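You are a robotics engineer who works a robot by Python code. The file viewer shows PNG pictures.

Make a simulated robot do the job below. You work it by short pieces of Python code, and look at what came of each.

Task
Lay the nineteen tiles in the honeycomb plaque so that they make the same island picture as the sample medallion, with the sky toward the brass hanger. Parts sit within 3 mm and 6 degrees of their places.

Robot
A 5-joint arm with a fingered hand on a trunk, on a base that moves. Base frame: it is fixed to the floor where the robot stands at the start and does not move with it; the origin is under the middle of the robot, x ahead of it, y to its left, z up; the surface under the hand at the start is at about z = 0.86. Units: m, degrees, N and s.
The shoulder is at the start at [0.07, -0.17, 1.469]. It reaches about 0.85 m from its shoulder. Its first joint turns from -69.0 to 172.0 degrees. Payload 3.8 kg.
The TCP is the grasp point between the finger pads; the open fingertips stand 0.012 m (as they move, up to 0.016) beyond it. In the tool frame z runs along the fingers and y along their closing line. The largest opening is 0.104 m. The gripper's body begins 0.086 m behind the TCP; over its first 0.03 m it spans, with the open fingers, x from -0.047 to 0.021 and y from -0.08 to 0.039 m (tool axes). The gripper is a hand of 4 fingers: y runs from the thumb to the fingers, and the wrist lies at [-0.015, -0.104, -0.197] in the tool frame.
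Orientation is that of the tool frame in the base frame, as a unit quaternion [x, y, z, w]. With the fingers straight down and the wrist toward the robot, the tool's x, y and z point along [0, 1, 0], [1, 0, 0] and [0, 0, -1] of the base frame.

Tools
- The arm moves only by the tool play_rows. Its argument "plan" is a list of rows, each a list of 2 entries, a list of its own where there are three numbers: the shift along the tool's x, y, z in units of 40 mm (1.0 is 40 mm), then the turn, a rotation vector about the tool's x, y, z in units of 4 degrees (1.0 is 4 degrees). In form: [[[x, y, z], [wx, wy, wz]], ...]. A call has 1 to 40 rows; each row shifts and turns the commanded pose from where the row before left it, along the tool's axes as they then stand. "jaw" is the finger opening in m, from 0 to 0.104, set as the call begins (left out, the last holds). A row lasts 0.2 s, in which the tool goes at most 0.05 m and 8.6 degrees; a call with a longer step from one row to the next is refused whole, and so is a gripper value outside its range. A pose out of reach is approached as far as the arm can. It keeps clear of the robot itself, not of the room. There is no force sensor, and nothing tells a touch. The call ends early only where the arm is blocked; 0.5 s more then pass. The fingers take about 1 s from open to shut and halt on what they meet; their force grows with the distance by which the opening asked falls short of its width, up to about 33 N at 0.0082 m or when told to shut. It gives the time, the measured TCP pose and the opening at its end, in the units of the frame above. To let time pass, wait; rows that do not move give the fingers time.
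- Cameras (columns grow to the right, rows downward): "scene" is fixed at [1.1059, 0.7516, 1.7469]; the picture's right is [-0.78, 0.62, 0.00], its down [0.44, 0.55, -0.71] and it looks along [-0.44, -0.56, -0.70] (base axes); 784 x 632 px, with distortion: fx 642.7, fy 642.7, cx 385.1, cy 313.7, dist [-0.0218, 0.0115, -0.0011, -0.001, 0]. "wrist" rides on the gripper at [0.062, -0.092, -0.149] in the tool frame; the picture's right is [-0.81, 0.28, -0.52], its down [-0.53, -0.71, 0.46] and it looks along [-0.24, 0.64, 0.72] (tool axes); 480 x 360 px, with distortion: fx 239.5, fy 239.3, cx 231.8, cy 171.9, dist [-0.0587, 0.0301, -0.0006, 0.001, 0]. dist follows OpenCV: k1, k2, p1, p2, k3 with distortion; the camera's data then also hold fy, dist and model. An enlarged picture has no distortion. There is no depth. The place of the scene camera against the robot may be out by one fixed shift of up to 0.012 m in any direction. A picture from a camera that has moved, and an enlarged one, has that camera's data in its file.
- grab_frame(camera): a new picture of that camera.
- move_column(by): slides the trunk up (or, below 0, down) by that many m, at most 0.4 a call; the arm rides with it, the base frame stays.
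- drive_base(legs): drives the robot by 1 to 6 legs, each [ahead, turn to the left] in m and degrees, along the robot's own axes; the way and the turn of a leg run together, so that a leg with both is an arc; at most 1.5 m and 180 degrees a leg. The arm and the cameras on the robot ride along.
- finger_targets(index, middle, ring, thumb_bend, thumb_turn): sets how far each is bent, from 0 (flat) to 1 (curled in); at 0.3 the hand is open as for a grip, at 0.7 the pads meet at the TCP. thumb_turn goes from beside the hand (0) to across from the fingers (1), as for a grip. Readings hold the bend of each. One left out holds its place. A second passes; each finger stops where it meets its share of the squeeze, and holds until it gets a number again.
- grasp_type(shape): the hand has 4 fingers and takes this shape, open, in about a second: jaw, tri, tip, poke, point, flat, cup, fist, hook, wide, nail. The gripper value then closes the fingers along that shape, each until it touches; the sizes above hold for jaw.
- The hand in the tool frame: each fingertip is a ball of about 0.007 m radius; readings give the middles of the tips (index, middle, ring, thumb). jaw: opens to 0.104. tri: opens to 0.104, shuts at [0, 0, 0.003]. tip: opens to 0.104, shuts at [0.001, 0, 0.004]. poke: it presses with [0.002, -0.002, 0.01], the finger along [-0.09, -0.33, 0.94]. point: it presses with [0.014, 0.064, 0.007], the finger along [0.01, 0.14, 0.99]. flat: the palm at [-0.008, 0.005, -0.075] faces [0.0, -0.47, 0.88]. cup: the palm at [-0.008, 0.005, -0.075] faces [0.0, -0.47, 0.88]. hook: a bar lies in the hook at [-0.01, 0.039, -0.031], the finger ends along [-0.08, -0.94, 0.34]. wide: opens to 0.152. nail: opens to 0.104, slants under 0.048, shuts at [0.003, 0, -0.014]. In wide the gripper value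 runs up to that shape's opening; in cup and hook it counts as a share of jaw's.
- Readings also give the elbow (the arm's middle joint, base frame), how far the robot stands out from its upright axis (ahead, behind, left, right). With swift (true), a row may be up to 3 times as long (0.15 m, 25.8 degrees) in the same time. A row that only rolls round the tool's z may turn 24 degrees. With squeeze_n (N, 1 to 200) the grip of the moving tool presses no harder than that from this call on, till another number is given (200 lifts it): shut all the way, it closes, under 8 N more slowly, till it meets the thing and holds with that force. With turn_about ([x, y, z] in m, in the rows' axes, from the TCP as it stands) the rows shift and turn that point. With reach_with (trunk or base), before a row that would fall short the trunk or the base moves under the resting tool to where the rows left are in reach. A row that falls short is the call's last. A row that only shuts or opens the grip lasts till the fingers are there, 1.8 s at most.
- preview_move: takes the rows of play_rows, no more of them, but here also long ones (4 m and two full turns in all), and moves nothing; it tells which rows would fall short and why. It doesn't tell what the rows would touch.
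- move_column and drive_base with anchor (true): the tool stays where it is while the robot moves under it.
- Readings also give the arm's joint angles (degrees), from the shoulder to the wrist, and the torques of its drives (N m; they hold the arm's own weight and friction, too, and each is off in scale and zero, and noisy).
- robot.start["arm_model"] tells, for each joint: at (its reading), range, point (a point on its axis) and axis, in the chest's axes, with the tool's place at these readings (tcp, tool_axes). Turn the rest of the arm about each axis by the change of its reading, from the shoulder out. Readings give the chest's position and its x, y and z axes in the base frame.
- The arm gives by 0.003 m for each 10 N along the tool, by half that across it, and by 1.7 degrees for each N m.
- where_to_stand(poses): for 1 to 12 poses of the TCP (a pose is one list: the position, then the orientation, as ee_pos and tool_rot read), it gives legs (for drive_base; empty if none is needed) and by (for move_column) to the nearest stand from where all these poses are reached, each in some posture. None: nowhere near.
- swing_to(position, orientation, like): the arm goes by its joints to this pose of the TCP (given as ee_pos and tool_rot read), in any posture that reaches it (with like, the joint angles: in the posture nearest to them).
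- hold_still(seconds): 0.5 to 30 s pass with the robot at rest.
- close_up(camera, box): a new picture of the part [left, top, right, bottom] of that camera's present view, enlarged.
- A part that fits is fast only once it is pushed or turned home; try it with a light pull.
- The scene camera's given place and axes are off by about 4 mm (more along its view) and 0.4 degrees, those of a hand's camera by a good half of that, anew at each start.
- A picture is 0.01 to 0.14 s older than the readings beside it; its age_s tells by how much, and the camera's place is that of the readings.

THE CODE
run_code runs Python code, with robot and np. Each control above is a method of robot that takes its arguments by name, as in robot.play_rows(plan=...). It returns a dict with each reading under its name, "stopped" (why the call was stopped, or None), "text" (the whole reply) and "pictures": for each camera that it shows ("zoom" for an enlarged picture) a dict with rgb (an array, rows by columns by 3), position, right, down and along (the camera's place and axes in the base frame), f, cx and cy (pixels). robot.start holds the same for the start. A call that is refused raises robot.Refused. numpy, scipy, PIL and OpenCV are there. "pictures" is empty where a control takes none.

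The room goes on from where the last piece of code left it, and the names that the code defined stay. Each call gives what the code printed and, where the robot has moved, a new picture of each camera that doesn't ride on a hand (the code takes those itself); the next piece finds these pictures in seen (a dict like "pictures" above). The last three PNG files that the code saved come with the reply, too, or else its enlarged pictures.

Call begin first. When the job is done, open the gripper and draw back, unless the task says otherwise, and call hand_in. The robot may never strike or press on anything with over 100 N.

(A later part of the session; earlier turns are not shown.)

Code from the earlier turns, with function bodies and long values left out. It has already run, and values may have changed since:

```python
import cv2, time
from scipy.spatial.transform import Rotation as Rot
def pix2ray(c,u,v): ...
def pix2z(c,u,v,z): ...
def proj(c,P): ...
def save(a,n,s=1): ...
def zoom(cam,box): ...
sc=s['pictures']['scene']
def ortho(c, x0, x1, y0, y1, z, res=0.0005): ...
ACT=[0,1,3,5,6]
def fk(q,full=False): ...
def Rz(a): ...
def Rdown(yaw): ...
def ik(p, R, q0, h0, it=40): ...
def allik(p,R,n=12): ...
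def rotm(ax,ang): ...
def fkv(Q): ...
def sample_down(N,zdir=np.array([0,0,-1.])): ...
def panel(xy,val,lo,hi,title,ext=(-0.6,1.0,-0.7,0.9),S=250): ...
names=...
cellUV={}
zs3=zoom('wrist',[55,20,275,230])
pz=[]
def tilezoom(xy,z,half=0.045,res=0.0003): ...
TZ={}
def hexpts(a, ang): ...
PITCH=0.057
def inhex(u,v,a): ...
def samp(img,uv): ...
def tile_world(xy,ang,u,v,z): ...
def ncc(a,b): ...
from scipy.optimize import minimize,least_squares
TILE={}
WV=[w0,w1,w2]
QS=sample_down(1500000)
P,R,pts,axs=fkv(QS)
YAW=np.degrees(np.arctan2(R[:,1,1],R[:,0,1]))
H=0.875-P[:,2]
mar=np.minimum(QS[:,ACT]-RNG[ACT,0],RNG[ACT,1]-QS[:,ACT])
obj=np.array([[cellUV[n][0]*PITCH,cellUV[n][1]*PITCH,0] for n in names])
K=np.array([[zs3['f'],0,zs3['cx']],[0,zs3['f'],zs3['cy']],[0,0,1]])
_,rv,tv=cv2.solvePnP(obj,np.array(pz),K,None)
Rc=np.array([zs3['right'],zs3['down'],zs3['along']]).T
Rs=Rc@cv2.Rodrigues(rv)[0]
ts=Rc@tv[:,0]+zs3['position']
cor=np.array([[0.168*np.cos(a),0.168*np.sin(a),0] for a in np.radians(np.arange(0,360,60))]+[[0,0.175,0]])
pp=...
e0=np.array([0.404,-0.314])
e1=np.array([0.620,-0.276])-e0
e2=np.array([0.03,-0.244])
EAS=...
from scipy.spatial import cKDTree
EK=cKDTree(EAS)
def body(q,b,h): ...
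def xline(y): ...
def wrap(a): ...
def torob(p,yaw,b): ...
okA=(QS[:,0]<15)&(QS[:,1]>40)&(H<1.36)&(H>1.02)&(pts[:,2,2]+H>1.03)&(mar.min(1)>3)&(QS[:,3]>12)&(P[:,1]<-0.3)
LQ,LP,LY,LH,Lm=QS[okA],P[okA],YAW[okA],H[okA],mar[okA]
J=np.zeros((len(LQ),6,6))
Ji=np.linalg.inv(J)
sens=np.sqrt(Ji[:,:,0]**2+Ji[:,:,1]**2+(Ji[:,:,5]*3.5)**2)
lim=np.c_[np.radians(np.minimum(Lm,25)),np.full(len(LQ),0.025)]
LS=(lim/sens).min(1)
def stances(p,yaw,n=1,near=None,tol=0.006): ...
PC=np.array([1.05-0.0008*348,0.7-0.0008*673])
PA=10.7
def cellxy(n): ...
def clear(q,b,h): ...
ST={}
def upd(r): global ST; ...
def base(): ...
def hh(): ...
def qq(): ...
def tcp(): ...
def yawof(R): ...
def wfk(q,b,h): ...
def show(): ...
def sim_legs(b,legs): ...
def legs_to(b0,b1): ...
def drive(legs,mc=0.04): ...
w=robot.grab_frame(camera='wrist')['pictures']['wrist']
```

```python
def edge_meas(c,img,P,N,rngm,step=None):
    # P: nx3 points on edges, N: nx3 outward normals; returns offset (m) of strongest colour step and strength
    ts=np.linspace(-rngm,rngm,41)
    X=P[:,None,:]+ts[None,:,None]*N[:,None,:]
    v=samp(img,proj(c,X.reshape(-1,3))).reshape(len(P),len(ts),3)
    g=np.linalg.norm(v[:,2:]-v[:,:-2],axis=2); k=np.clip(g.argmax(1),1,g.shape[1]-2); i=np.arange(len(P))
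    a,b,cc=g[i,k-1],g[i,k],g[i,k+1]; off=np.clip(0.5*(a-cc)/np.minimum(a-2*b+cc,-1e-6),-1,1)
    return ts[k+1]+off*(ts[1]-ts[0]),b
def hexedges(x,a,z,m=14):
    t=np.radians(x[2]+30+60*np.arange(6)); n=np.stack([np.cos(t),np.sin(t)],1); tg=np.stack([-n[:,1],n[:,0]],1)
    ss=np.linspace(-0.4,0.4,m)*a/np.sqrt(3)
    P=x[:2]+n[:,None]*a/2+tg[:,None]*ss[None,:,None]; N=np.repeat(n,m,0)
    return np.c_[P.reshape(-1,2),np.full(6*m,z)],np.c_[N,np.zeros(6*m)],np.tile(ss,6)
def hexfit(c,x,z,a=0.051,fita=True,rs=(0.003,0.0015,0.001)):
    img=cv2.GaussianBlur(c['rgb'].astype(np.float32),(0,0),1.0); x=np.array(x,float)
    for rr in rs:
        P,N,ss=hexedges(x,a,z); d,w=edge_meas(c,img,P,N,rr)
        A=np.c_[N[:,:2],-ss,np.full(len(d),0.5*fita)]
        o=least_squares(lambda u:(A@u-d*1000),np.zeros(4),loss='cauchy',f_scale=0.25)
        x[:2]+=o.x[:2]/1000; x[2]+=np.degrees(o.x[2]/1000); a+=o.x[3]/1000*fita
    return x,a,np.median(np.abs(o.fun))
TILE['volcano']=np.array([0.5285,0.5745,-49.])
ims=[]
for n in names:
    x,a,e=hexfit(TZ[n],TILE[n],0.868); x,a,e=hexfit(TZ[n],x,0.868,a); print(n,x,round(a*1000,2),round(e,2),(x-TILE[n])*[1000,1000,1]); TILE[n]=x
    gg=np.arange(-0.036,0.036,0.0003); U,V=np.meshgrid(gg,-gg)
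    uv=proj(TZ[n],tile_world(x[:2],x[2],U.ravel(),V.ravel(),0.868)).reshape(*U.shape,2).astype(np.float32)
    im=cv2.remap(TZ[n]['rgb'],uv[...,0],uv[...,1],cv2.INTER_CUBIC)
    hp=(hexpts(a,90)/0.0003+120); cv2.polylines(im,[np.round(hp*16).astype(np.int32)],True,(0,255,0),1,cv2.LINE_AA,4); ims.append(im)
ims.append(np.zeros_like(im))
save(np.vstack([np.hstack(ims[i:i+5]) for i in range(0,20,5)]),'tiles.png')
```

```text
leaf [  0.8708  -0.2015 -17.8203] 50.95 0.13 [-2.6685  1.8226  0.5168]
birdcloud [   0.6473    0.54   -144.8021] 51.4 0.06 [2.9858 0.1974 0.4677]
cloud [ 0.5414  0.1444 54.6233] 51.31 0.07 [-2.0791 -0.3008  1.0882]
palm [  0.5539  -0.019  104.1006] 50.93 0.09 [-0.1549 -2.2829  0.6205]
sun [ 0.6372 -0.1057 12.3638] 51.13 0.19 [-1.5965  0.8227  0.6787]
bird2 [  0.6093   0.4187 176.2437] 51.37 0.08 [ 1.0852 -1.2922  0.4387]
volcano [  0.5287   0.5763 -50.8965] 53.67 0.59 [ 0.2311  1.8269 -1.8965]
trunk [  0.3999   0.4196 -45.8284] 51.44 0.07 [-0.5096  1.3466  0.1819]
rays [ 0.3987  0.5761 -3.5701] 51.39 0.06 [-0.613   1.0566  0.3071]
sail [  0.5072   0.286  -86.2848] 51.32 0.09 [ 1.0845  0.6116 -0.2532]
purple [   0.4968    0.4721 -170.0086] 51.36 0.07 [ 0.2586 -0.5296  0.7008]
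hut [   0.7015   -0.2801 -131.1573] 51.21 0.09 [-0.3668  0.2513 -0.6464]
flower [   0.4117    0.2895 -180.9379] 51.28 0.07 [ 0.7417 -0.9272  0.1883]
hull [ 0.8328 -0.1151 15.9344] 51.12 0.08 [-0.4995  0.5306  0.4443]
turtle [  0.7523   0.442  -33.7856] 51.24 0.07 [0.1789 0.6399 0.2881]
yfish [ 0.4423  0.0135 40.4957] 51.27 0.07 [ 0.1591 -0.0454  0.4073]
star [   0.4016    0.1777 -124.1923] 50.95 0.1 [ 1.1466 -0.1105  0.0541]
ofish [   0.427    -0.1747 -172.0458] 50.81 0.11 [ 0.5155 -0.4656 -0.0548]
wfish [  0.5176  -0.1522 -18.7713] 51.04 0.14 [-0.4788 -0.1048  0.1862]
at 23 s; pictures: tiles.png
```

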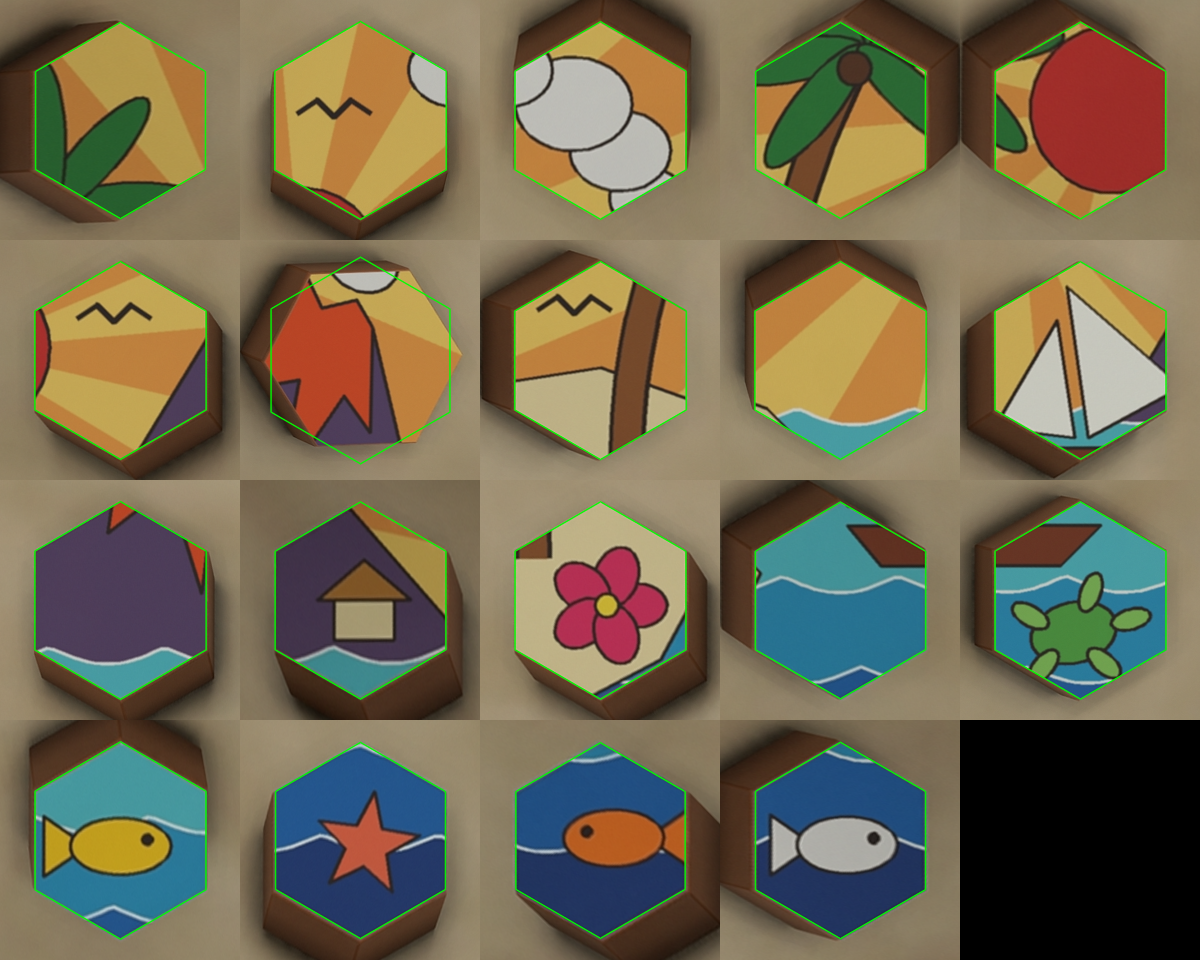

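```python
x,a,e=hexfit(TZ['volcano'],[0.5276,0.5746,-80],0.868); x,a,e=hexfit(TZ['volcano'],x,0.868,a); print(x,a,e); TILE['volcano']=x
TILE0={n:TILE[n].copy() for n in names}
AF=0.0512
g=np.arange(-0.03,0.0301,0.0006); GU,GV=np.meshgrid(g,g); mk=inhex(GU,GV,0.048); TU,TV=GU[mk],GV[mk]
TPL={n:samp(cv2.GaussianBlur(TZ[n]['rgb'],(0,0),1.5),proj(TZ[n],tile_world(TILE[n][:2],TILE[n][2],TU,TV,0.868))) for n in names}
CV=[]
def calview():
    w=robot.grab_frame(camera='wrist')['pictures']['wrist']; w['st']=ST; CV.append(w); return w['rgb']
upd(robot.grasp_type(shape='tri')); print(ST['fingertips'],ST['bend'])
ims=[calview()]
for a in (-15,-15,-15,-12):
    drive([[0,a]]); ims.append(calview())
show()
upd(robot.move_column(by=-0.13)); show(); ims.append(calview())
for a in (12,12,12,12,12,12):
    drive([[0,a]]); ims.append(calview())
show()
save(np.vstack([np.hstack(ims[i:i+4]) for i in (0,4,8)]),'w.png')
```

```text
[  0.5285   0.5753 -78.6543] 0.05153324650347682 0.06035035002948563
[[0.0086, 0.0578, 0.0027], [-0.0091, 0.0593, 0.0038], [-0.0253, -0.0064, -0.052], [-0.0001, -0.0599, 0.0018]] [0.31, 0.3, 0.93, 0.3, 0.97]
t 30.1 tcp [ 0.5448 -0.1909  1.1529] yaw 2.1 tilt [0.1 0.1] open 0.102 base [-0.0011  0.2924  2.0115] h 1.4687 q [-52.9 120.9  82.7   7.4 121. ] tq [11.49  9.14 -4.16 -0.39  0.02]
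t 32.2 tcp [ 0.5427 -0.1892  1.0243] yaw 1.9 tilt [-0.1 -0.1] open 0.102 base [-0.0009  0.2925  2.0515] h 1.3409 q [-53.2 121.2  82.7   7.1 121.2] tq [11.54  8.04 -3.59 -0.42 -0.07]
Traceback (most recent call last):
  File "code17", line 17, in <module>
    drive([[0,a]]); ims.append(calview())
    ~~~~~^^^^^^^^^
  File "code15", line 18, in drive
    assert c>mc,('clearance',c); assert over<0.012,('base too near',over); assert tcp()[0][2]>0.93
           ^^^^
AssertionError: ('clearance', np.float64(0.03931034428942594))
at 32 s; pictures: scene
```

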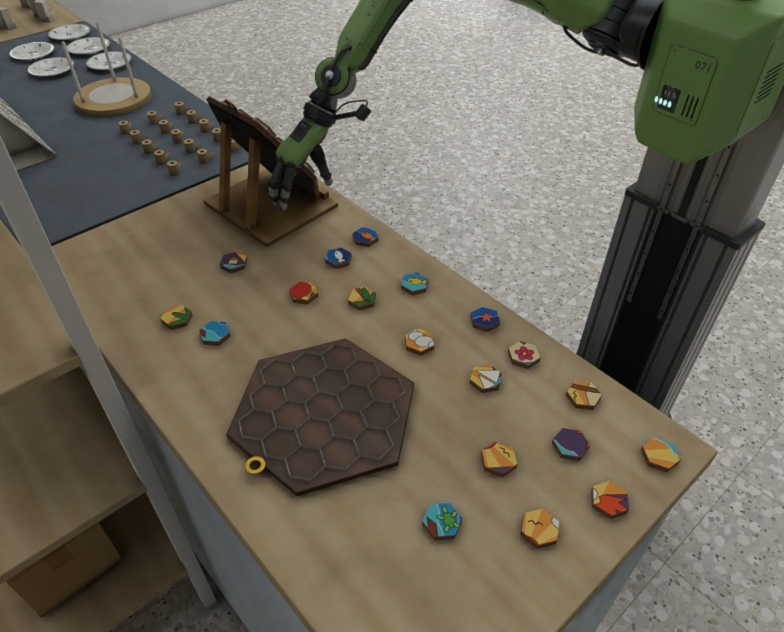

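```python
def column(by,mc=0.02):
    c=min(clear(qq(),base(),hh()+t)[0] for t in np.linspace(0,by,8)); assert c>mc,('clearance',c)
    return upd(robot.move_column(by=float(by)))
for a in (12,12,12,12,12,12):
    drive([[0,a]],mc=0.03); ims.append(calview())
show()
save(np.vstack([np.hstack(ims[i:i+4]) for i in (0,4,8)]),'w.png')
```

```text
t 40.2 tcp [0.6281 0.6584 1.0228] yaw 73.9 tilt [-0.  -0.1] open 0.102 base [ 0.0022  0.2931 74.079 ] h 1.3398 q [-53.1 120.9  82.6   7.4 120.9] tq [12.72  8.2  -3.19 -0.32 -0.05]
at 40 s; pictures: scene, w.png
```

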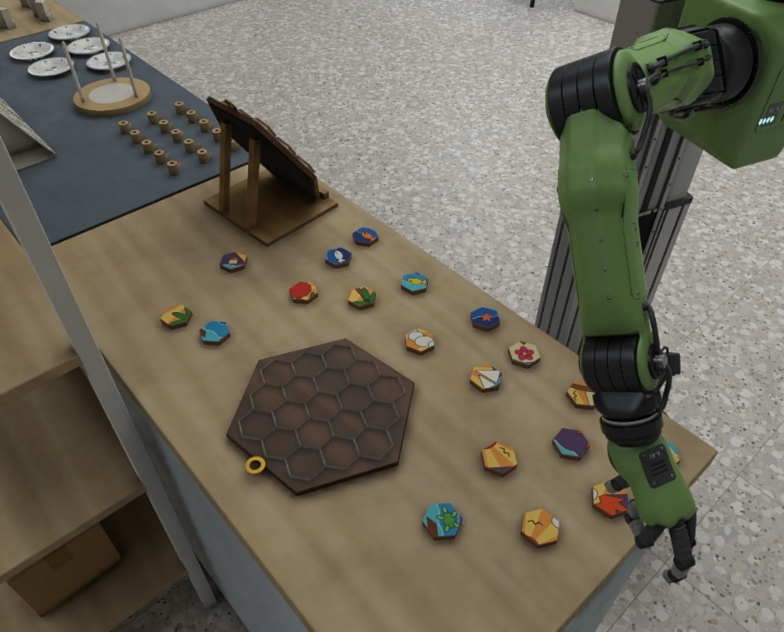

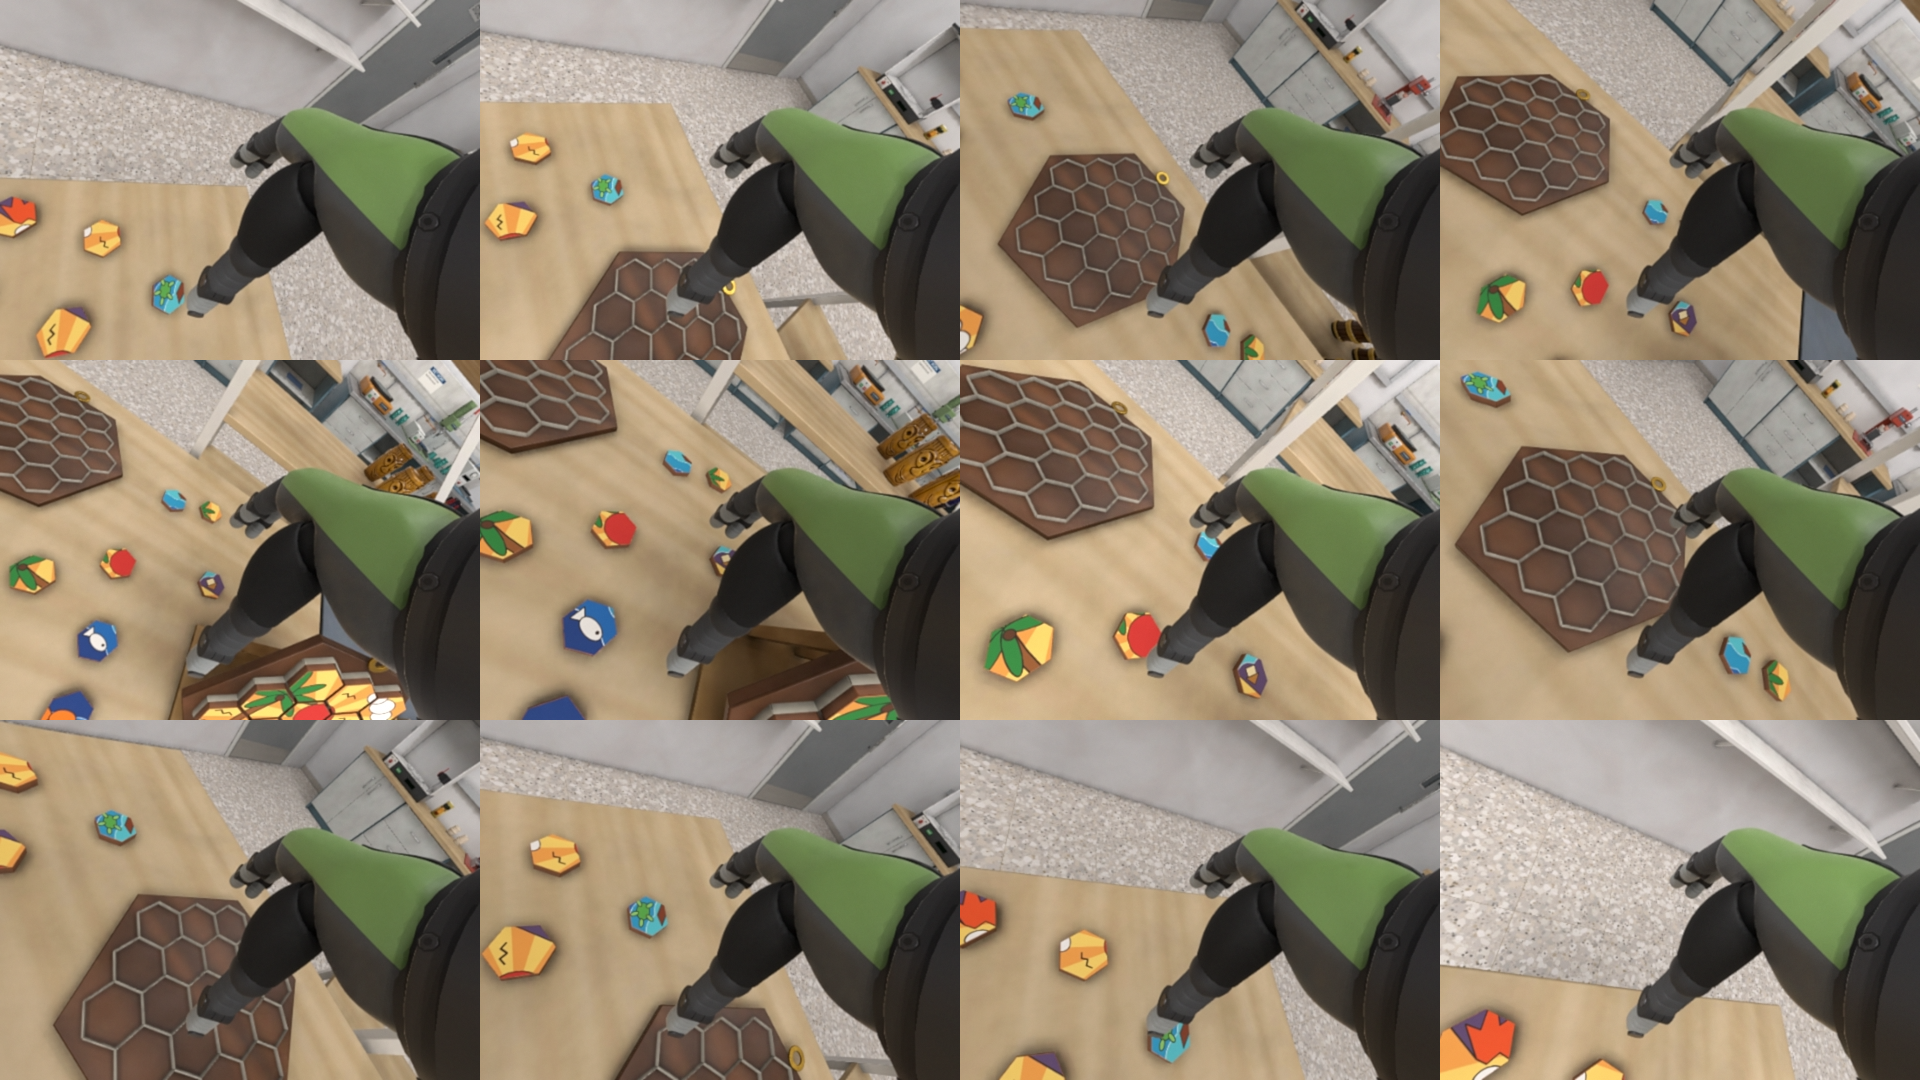

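```python
HANDMASK=np.zeros((360,480),np.uint8)
cv2.fillPoly(HANDMASK,[np.array([(226,160),(245,132),(300,102),(480,140),(480,360),(390,360),(340,280),(315,235),(240,305),(200,322),(182,312),(198,265),(235,225),(250,185)])],1)
def tmatch(c,n,x0,z,search=0.012,blur=0.6,mask=None,ang=0):
    im=cv2.GaussianBlur(c['rgb'].astype(np.float32),(0,0),blur); x0=np.array(x0,float)
    k=np.ones(len(TU),bool) if mask is None else mask
    tu,tv,tp_=TU[k],TV[k],TPL[n][k]
    f=lambda x:-ncc(tp_,samp(im,proj(c,tile_world(x0[:2]+x[:2]/1000,x0[2]+x[2],tu,tv,z))))
    gs=np.arange(-search*1000,search*1000+0.1,3)
    best=min((f(np.array([a,b,t])),a,b,t) for a in gs for b in gs for t in np.arange(-ang,ang+0.1,6))
    st=np.array(best[1:],float)
    o=minimize(f,st,method='Nelder-Mead',options=dict(initial_simplex=st+np.vstack([np.zeros(3),np.eye(3)*1.5]),xatol=0.02,fatol=1e-5))
    return x0+o.x*[0.001,0.001,1],-o.fun
def visible(c,x,z):
    Pw=np.c_[hexpts(0.06,x[2])+x[:2],np.full(6,z)]
    if ((Pw-c['position'])@c['along']).min()<0.05: return False
    q=(Pw-c['position']); 
    if np.max(np.linalg.norm(q,axis=1)/(q@c['along']))>1.7: return False
    uv=proj(c,Pw)
    if uv.min()<2 or uv[:,0].max()>477 or uv[:,1].max()>357: return False
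    return not HANDMASK[uv[:,1].astype(int),uv[:,0].astype(int)].any()
OBS=[]
def addobs(c):
    for n in names:
        if visible(c,TILE[n],0.868):
            x,s_=tmatch(c,n,TILE[n],0.868,0.015)
            if s_>0.9: OBS.append((c,n,proj(c,[x[0],x[1],0.868]),x))
            print(n,((x-TILE[n])*[1000,1000,1]).round(1),round(s_,2),end=' | ')
    print()
for c in WV[:4]+CV: addobs(c)
def adj(c,d,local):
    Rc=np.array([c['right'],c['down'],c['along']],float).T
    U_,_,Vt=np.linalg.svd(Rc); Rc=U_@Vt
    c2=dict(c)
    dR=Rot.from_rotvec(d[3:6]).as_matrix(); R2=Rc@dR
    c2['position']=np.array(c['position'])+Rc@d[:3]; c2['right'],c2['down'],c2['along']=R2.T
    return c2
def solve():
    cams=[];[cams.append(o[0]) for o in OBS if not any(o[0] is c for c in cams)]
    spx={n:proj(sc,[*TILE0[n][:2],0.868]) for n in names}
    def res(x):
        s2=adj(sc,x[:6],0); z=0.868+x[12]
        T={n:pix2z(s2,*spx[n],z) for n in names}; r=[]
        for i,c in enumerate(cams):
            c2=adj(c,x[6:12]+x[13+6*i:19+6*i],1)
            for o in OBS:
                if o[0] is c: r+=list((proj(c2,T[o[1]])-o[2])/0.2)
        r+=list(x[:3]/0.008)+list(x[3:6]/0.005)+list(x[6:9]/0.002)+list(x[9:12]/0.003)+[x[12]/0.01]
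        r+=list((x[13:].reshape(-1,6)/[0.0004,0.0004,0.0004,0.001,0.001,0.001]).ravel())
        return np.array(r)
    o=least_squares(res,np.zeros(13+6*len(cams)),x_scale=0.001,loss='soft_l1')
    sd=np.sqrt(np.diag(np.linalg.inv(o.jac.T@o.jac)))
    print('rms px',np.sqrt(np.mean(o.fun[:2*len(OBS)]**2))*0.2,len(OBS)); print(o.x[:13]*1000); print(sd[:13]*1000); print('per view',o.x[13:].reshape(-1,6).std(0)*1000)
    return o.x
CAL=solve()
```

```text
leaf [-10.3  10.6   0.1] 0.93 | hut [-14.3  16.8 -13. ] 0.42 | hull [-8.7 12.2 -1.5] 0.87 | 
leaf [-11.8   8.6   0.4] 0.9 | palm [-9.6 15.3 -0.7] 0.96 | sun [-10.7  12.8  -0.6] 0.91 | hut [43.2 12.4 28.6] 0.26 | hull [-10.1   9.9  -1.4] 0.77 | ofish [-13.1  14.4  -0.9] 0.98 | wfish [-12.3  13.6  -1.2] 0.95 | 
leaf [ 6.6 -9.7 -3.2] 0.73 | sun [-5.9 14.7 -1.1] 0.91 | hut [-2.4 21.1 19.9] 0.41 | hull [-4.1 11.8 -2.3] 0.78 | wfish [-7.9 15.1 -1. ] 0.88 | 
cloud [-6.9 12.3 -2. ] 0.78 | bird2 [-0.9 14.  -0.7] 0.62 | trunk [-1.  16.5 -1.7] 0.78 | sail [-4.  14.  -1.8] 0.7 | purple [-2.7 12.4 -0.8] 0.74 | flower [-3.2 15.7 -0.5] 0.79 | turtle [-2.1 11.9 -1.5] 0.42 | star [-5.9 14.6  0.1] 0.77 | 
birdcloud [-6.8  3.8 -0.5] 0.89 | 
birdcloud [-6.8  6.6 -1. ] 0.88 | bird2 [-8.5  6.5 -0.5] 0.94 | turtle [-8.   4.9 -0.5] 0.87 | 
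hull [-15.9   6.1  -1.2] 0.9 | turtle [-6.9  9.6 -0.9] 0.86 | 
palm [-12.4  10.2  -0.7] 0.99 | sun [-13.2   8.7  -0.5] 0.95 | hull [-13.2   6.6  -0.9] 0.87 | 
leaf [-11.7   6.6  -0. ] 0.93 | palm [-9.5 11.8 -0.8] 0.98 | sun [-10.4  10.   -0.9] 0.94 | hut [-13.1   8.1  -0.9] 0.94 | hull [-9.9  7.4 -1.9] 0.84 | wfish [-12.   11.   -0.9] 0.97 | 
leaf [-13.2   6.3   0.3] 0.94 | palm [-11.3  11.1   0.4] 0.89 | sun [-11.9   9.5  -0.4] 0.96 | hull [-11.5   7.2  -1.1] 0.85 | wfish [-13.7  10.3  -0.7] 0.99 | 
palm [-12.3  10.1  -0.8] 1.0 | hut [-15.9   6.8  -0.7] 0.97 | 
leaf [-15.5   3.4  -0.2] 0.97 | hull [-13.9   3.9  -1.1] 0.91 | turtle [-4.7 11.1 -0.9] 0.89 | 
turtle [-6.7  7.7 -0.8] 0.89 | 
birdcloud [-5.5  5.8 -1. ] 0.91 | bird2 [-7.4  5.3 -0.7] 0.97 | turtle [-6.5  3.5 -0.7] 0.91 | 
birdcloud [-6.6  3.3 -0.8] 0.93 | 

rms px 0.06137960705955105 26
[ 2.542   1.4963  7.1821  4.1795  6.9557  8.5671  1.5653 -0.5971  1.1882 -0.872   3.4123 -4.9709  4.5413]
[2.5912 2.3037 2.9263 1.1696 1.6885 1.3587 1.7635 1.5187 1.9276 1.6708 1.5994 1.3536 2.4529]
per view [0.1979 0.1966 0.1219 0.364  0.6428 0.3154]
at 40 s; pictures: none, as the robot has not moved
```

```python
for c in CV[:12:2]:
    p=np.array(c['st']['ee_pos']);R=Rot.from_quat(c['st']['tool_rot']).as_matrix()
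    print(R.T@(c['position']-p),R.T@c['along'],R.T@c['right'])
def arm_to(q1,mc=0.03,zmin=0.93):
    q0=qq(); b=base(); h=hh()
    for t in np.linspace(0,1,15):
        q=q0+(q1-q0)*t; ce,ct=clear(q,b,h); assert ce>mc and ct>0.03 and wfk(q,b,h)[0][2]>zmin,('arm path',t,ce,ct,wfk(q,b,h)[0])
    p,R=wfk(q1,b,h)
    return upd(robot.swing_to(position=p.tolist(),orientation=Rot.from_matrix(R).as_quat().tolist(),like=[float(v) for v in q1]))
column(0.09); show()
o=stances([0.62,0.18,0.87],130)[0]; print(o)
drive([[0,-25]])
t0=time.time(); print(wfk(o['q'],base(),hh())[0]); r=arm_to(o['q']); show(); print(r['text'],time.time()-t0)
save(calview(),'w.png',2)
```

```text
[ 0.0602 -0.0929 -0.1473] [-0.2431  0.6448  0.7246] [-0.8107  0.2752 -0.5168]
[ 0.0608 -0.094  -0.1475] [-0.2441  0.6447  0.7243] [-0.8116  0.2731 -0.5165]
[ 0.0599 -0.092  -0.1475] [-0.246   0.6433  0.725 ] [-0.8105  0.2739 -0.5179]
[ 0.0591 -0.0916 -0.1468] [-0.2435  0.6451  0.7243] [-0.8104  0.275  -0.5173]
[ 0.0615 -0.0928 -0.147 ] [-0.2444  0.6448  0.7241] [-0.8093  0.2758 -0.5187]
[ 0.0617 -0.0944 -0.1482] [-0.2436  0.6439  0.7254] [-0.8107  0.2753 -0.5166]
t 41.8 tcp [0.6279 0.6589 1.1114] yaw 73.9 tilt [-0.1 -0.1] open 0.102 base [ 0.0014  0.2931 74.0389] h 1.4305 q [-53.1 120.7  82.6   7.4 120.7] tq [12.2   9.26 -3.82 -0.23  0.04]
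{'b': array([ 0.0381,  0.0268, 74.7617]), 'q': array([-62.6908,  97.0907,   0.    ,  73.2336,   0.    ,  46.6651,  49.1592]), 'h': np.float64(1.3015046276120747), 'S': np.float64(0.03000254776315709), 'ce': np.float64(0.29688979041214547)}
[0.5926 0.1804 0.9995]
t 46.0 tcp [0.5923 0.1804 1.0002] yaw 104.7 tilt [0.3 0.3] open 0.102 base [ 0.0014  0.2932 49.2334] h 1.431 q [-62.5  97.   73.2  46.8  48.8] tq [ 5.28  8.57 -2.06  0.58  0.04]
time_s: 46.0
ee_pos: [0.5923, 0.1804, 1.0002]
tool_rot: [-0.128, 0.992, 0.002, 0.003]
opening: 0.102
shape: tri
bend: [0.31, 0.3, 0.95, 0.3, 0.97]
fingertips: [[0.0086, 0.0578, 0.0027], [-0.0091, 0.0593, 0.0038], [-0.0249, -0.0072, -0.0556], [-0.0001, -0.0599, 0.0018]]
joint angles: [-62.5, 97.0, 0.0, 73.2, 0.0, 46.8, 48.8]
joint torques: [5.28, 8.57, -0.14, -2.06, 0.01, 0.58, 0.04]
elbow: [0.4603, 0.0553, 1.4244]
trunk travel left (down, up): [-0.883, 0.057]
robot x, y, heading: [0.0, 0.291, 49.1]
stands out: [0.359, 0.272, 0.309, 0.671]
chest position: [0.0014, 0.2932, 1.431]
chest axes: [[0.653, 0.7574, 0.0003], [-0.7574, 0.653, 0.0004], [0.0001, -0.0005, 1.0]] 1.7207434177398682
at 46 s; pictures: scene, w.png
```

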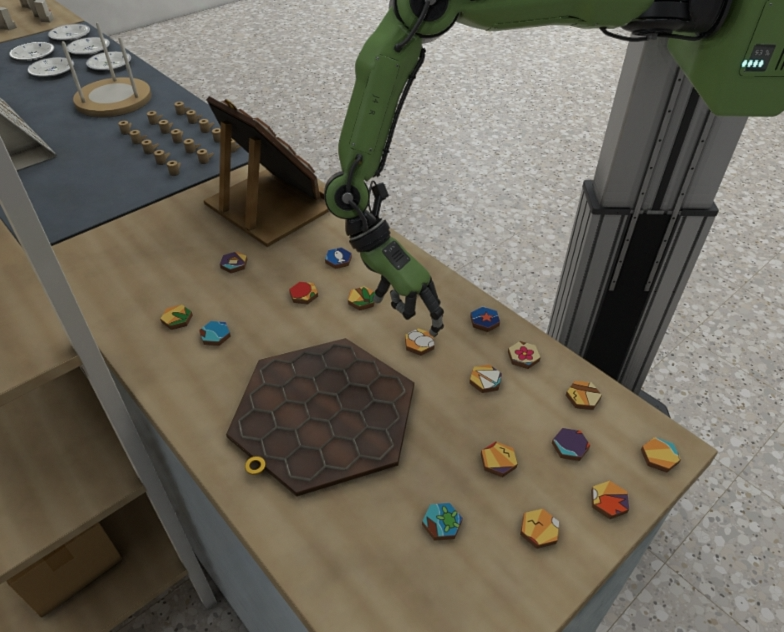

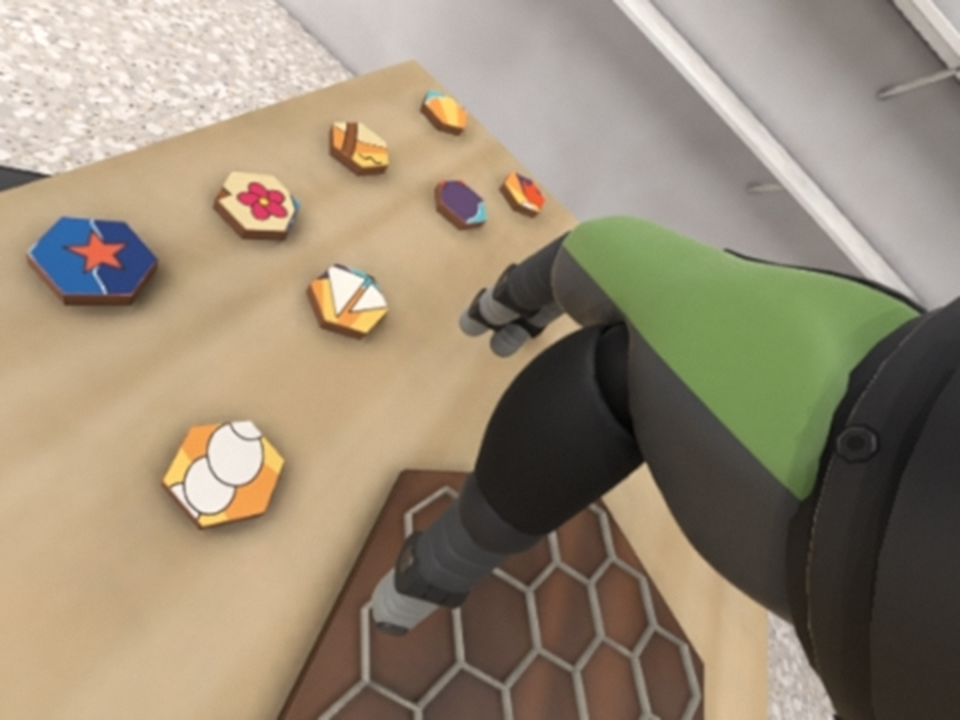

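```python
def tool_rows(rows,**kw): return upd(robot.play_rows(plan=rows,**kw))
Z6=[[0,0,0],[0,0,0]]
n0=len(CV)-1
tool_rows([Z6],jaw=0.051); print(ST['fingertips'],ST['opening'],ST['bend'])
p,R=tcp(); c=proj(adj(sc,CAL[:6],0),p); zf=zoom('scene',[c[0]-60,c[1]-60,c[0]+60,c[1]+40]); save(zf['rgb'],'a.png')
zw=zoom('wrist',[130,150,330,310]); save(zw['rgb'],'b.png',2)
tool_rows([Z6],jaw=0.104)
for a in (15,15,15):
    drive([[0,a]]); calview()
show()
drive([[0,-45]]); calview(); drive([[0,-18]]); calview(); show()
for c in CV[n0:]: addobs(c)
CAL=solve()
```

```text
[[0.0092, 0.0316, 0.0034], [-0.0068, 0.0331, 0.0025], [-0.0249, -0.0072, -0.0556], [0.0003, -0.0332, 0.0029]] 0.0505 [0.51, 0.51, 0.95, 0.5, 1.0]
t 53.3 tcp [0.4999 0.6321 1.0002] yaw 149.5 tilt [0.1 0.2] open 0.1015 base [ 0.0004  0.2937 94.1289] h 1.4305 q [-62.6  97.1  73.1  46.7  49. ] tq [ 5.63  8.27 -2.67  0.53 -0.01]
t 57.8 tcp [ 0.5247 -0.0065  0.9991] yaw 85.6 tilt [0.2 0.1] open 0.1015 base [ 0.0003  0.2921 30.2779] h 1.4301 q [-62.5  97.1  73.1  46.8  49.1] tq [ 5.87  8.38 -2.23  0.5   0.03]
cloud [-10.4   4.3  -0.7] 0.97 | volcano [-5.7  5.2 -1.1] 0.83 | trunk [-7.8  7.5 -0.8] 0.9 | rays [-5.5  8.   1.4] 0.87 | sail [-8.9  5.7 -0.7] 0.92 | purple [-7.   4.6 -0.7] 0.88 | flower [-9.5  7.  -0.8] 0.94 | star [-11.1   6.6  -0.7] 0.97 | 
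trunk [-7.9  5.4 -0.8] 0.93 | rays [-5.1  6.2  0.6] 0.91 | sail [-8.9  3.  -0.9] 0.96 | purple [-6.2  3.7 -1. ] 0.92 | flower [-10.    4.3  -0.9] 0.96 | turtle [-5.7 -0.  -0.7] 0.9 | 
volcano [-3.7  2.8 -0.9] 0.93 | trunk [-7.3  3.4 -0.7] 0.96 | rays [-4.4  4.5 -0.1] 0.94 | purple [-5.3  2.6 -0.7] 0.96 | 
volcano [-2.   0.4 -0.8] 0.97 | rays [-2.9  1.8 -0.9] 0.97 | 
cloud [-11.9   4.2  -0.7] 0.97 | volcano [-6.3  5.1 -1.2] 0.83 | trunk [-8.8  7.7 -0.8] 0.9 | rays [-6.2  8.4  0.9] 0.87 | sail [-10.1   5.7  -0.9] 0.92 | purple [-7.7  4.5 -0.4] 0.87 | flower [-10.9   7.3  -0.9] 0.93 | star [-12.6   6.7  -0.9] 0.97 | 
birdcloud [-5.3  6.8 -0.3] 0.62 | bird2 [-7.1  7.3 -1.4] 0.79 | volcano [-5.1 10.1 -1.2] 0.78 | trunk [-7.5 12.5 -1.4] 0.86 | rays [-5.1 14.1 -0.5] 0.83 | sail [-8.7  9.4 -1. ] 0.86 | purple [-7.   7.9 -1. ] 0.82 | flower [-9.2 11.4 -1.6] 0.88 | yfish [-12.7   8.3  -0.9] 0.98 | star [-10.8  10.7  -0.9] 0.92 | 
rms px 0.0777144100529042 48
[ 1.7     0.1192  6.2795  2.9849  7.3414  9.6313  1.8531 -0.3229  1.1996 -1.8013  4.2501 -3.8904  4.1037]
[1.2878 2.0161 1.9415 0.9116 1.0253 0.8092 1.3134 1.1174 1.7382 1.1121 1.3211 0.8367 2.3985]
per view [0.2693 0.1867 0.1231 0.3077 0.5807 0.47  ]
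at 58 s; pictures: scene, a.png, b.png
```

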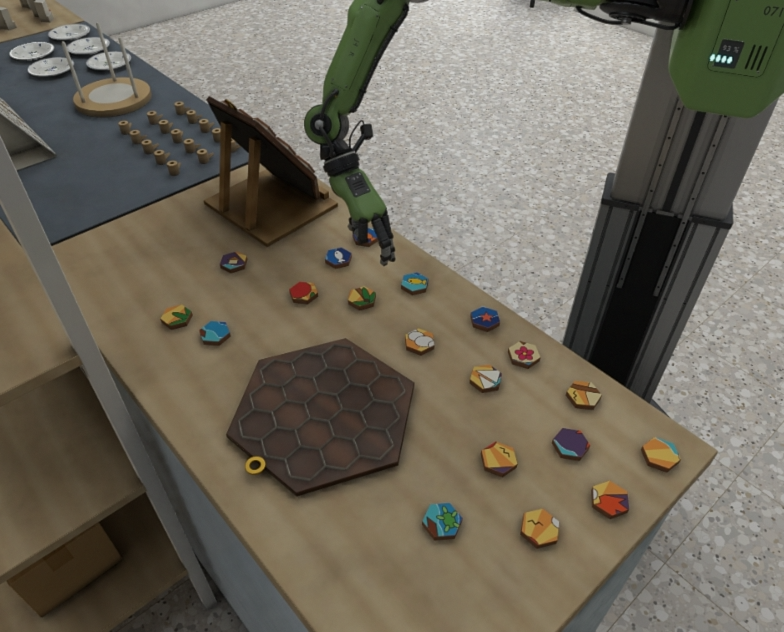

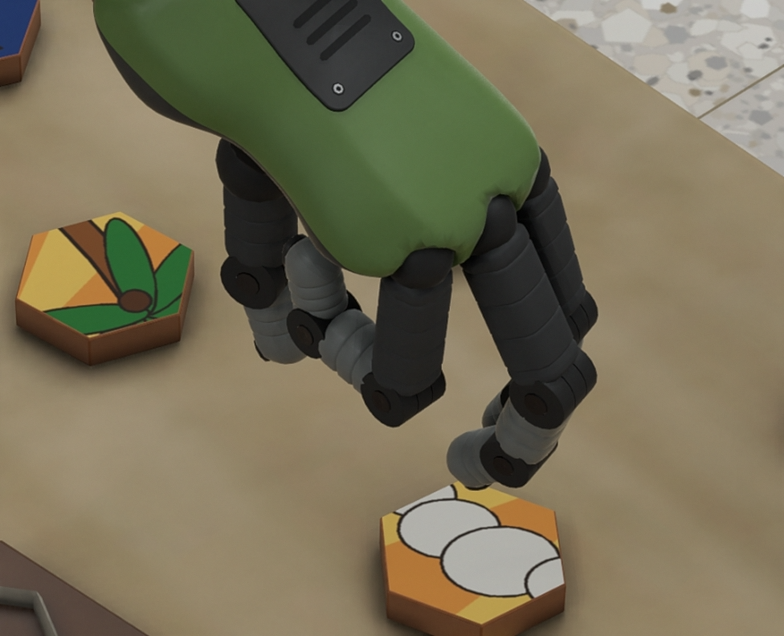

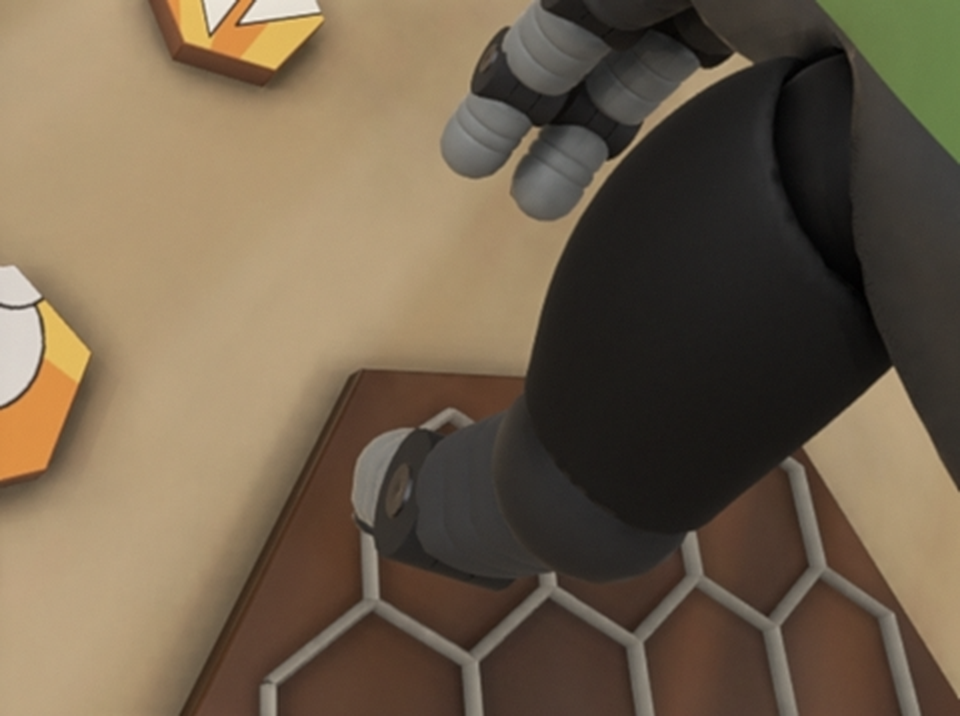

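```python
def camR(c): return np.array([c['right'],c['down'],c['along']],float).T
Ms=[];Ps=[]
for c in CV:
    p=np.array(c['st']['ee_pos']);R=Rot.from_quat(c['st']['tool_rot']).as_matrix(); Ps.append(R.T@(c['position']-p)); Ms.append(R.T@camR(c))
CP=np.mean(Ps,0); CM=Rot.from_matrix(np.array(Ms)).mean().as_matrix(); print(CP,np.std(Ps,0),CM.T)
def toolcam(c):
    c2=dict(c); c2['position']=CP; c2['right'],c2['down'],c2['along']=CM.T; return adj(c2,CAL[6:12],1)
tips=np.array([[0.0092, 0.0316, 0.0034], [-0.0068, 0.0331, 0.0025],[0.0003, -0.0332, 0.0029]])
print(proj(toolcam(zw),tips)*2, zw['f'])
SCAL=CAL[:6].copy(); ZT=0.868+CAL[12]
def S_(c): return adj(c,SCAL,0)
def W_(c): return adj(c,CAL[6:12],1)
for n in names:
    x=TILE0[n]; p=pix2z(S_(sc),*proj(sc,[x[0],x[1],0.868]),ZT); x,a,e=hexfit(S_(TZ[n]),[p[0],p[1],x[2]-0.8],ZT,rs=(0.0012,0.001)); TILE[n]=x; print(n,x,round(a*1000,2),end='; ')
PC=pix2z(S_(sc),*proj(sc,[*PC,0.868]),ZT)[:2]; PA=9.9; print(PC)
o=stances([*cellxy('hull'),0.88],PA+30)[0]; print(o)
drive([[0,25]]); arm_to(o['q']); show()
print(legs_to(base(),o['b']))
```

```text
[ 0.0612 -0.0936 -0.1472] [0.0018 0.0013 0.0007] [[-0.8104  0.2754 -0.5171]
 [-0.5329 -0.7132  0.4554]
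 [-0.2433  0.6446  0.7248]]
[[468.0049 132.7303]
 [538.6923 168.0917]
 [395.4019 470.802 ]] 523.4
leaf [  0.8564  -0.1983 -18.5555] 50.75; birdcloud [   0.6442    0.542  -145.4648] 51.0; cloud [ 0.5337  0.1502 53.8888] 51.0; palm [  0.5439  -0.0127 103.1551] 50.65; sun [ 0.6254 -0.1002 11.8138] 50.83; bird2 [  0.6049   0.422  175.4982] 50.97; volcano [  0.527    0.5784 -79.4377] 51.08; trunk [  0.3972   0.4255 -46.562 ] 51.0; rays [ 0.3983  0.5808 -4.322 ] 50.98; sail [  0.5017   0.2914 -86.84  ] 50.95; purple [   0.4941    0.4763 -170.7127] 50.97; hut [   0.6869   -0.2748 -131.9708] 51.04; flower [   0.407     0.296  -181.7756] 50.94; hull [ 0.8197 -0.1118 15.2583] 50.94; turtle [  0.747    0.4434 -34.4149] 50.86; yfish [ 0.4334  0.021  39.8455] 50.96; star [   0.3953    0.1849 -125.2167] 50.6; ofish [   0.4155   -0.1666 -172.6102] 50.6; wfish [  0.5059  -0.1451 -19.3966] 50.77; [0.7625 0.1646]
{'b': array([ 0.032 ,  0.2236, 53.3848]), 'q': array([-54.1626,  92.796 ,   0.    ,  86.1114,   0.    ,  -4.1721, 103.6721]), 'h': np.float64(1.3176661781264039), 'S': np.float64(0.03292974792092207), 'ce': np.float64(0.2954987263587899)}
t 62.0 tcp [0.6795 0.282  0.993 ] yaw 42.5 tilt [0.2 0.1] open 0.1015 base [ 0.0003  0.2926 55.8332] h 1.4299 q [-54.1  92.8  86.1  -4.3 103.5] tq [ 5.21 10.07 -1.57 -0.25  0.05]
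[[0.0, 58.84536106523561], [-0.07590315243423089, 0.0], [0.0, -61.29376167142489]]
at 62 s; pictures: scene
```

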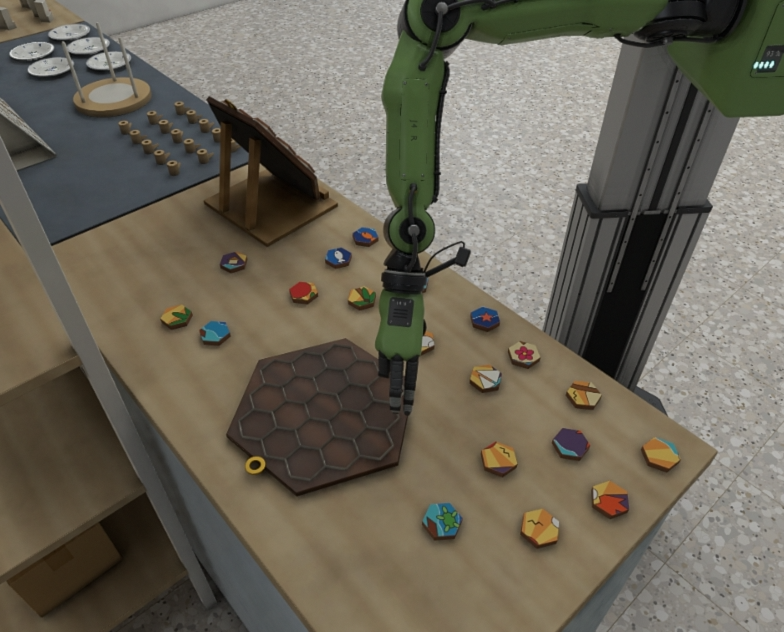

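```python
drive([[0,-14]]); column(-0.05); upd(robot.hold_still(seconds=0.5)); show()
im=calview(); c=CV[-1]; p,R=tcp(); print(R.T@(c['position']-p))
save(im,'w.png',2)
za=zoom('wrist',[40,120,240,280]); zb=zoom('wrist',[90,220,190,295]); save(za['rgb'],'a.png',2); save(zb['rgb'],'b.png',2)
print(za['position']-c['position'])
```

```text
t 65.2 tcp [0.6551 0.1173 0.9431] yaw 28.4 tilt [ 0.1 -0.1] open 0.1015 base [ 0.001   0.2921 41.8139] h 1.3802 q [-54.1  92.7  86.1  -4.3 103.4] tq [ 5.97  9.5  -1.85 -0.18  0.02]
[ 0.0607 -0.0914 -0.1475]
[0. 0. 0.]
at 65 s; pictures: scene, w.png, a.png, b.png
```

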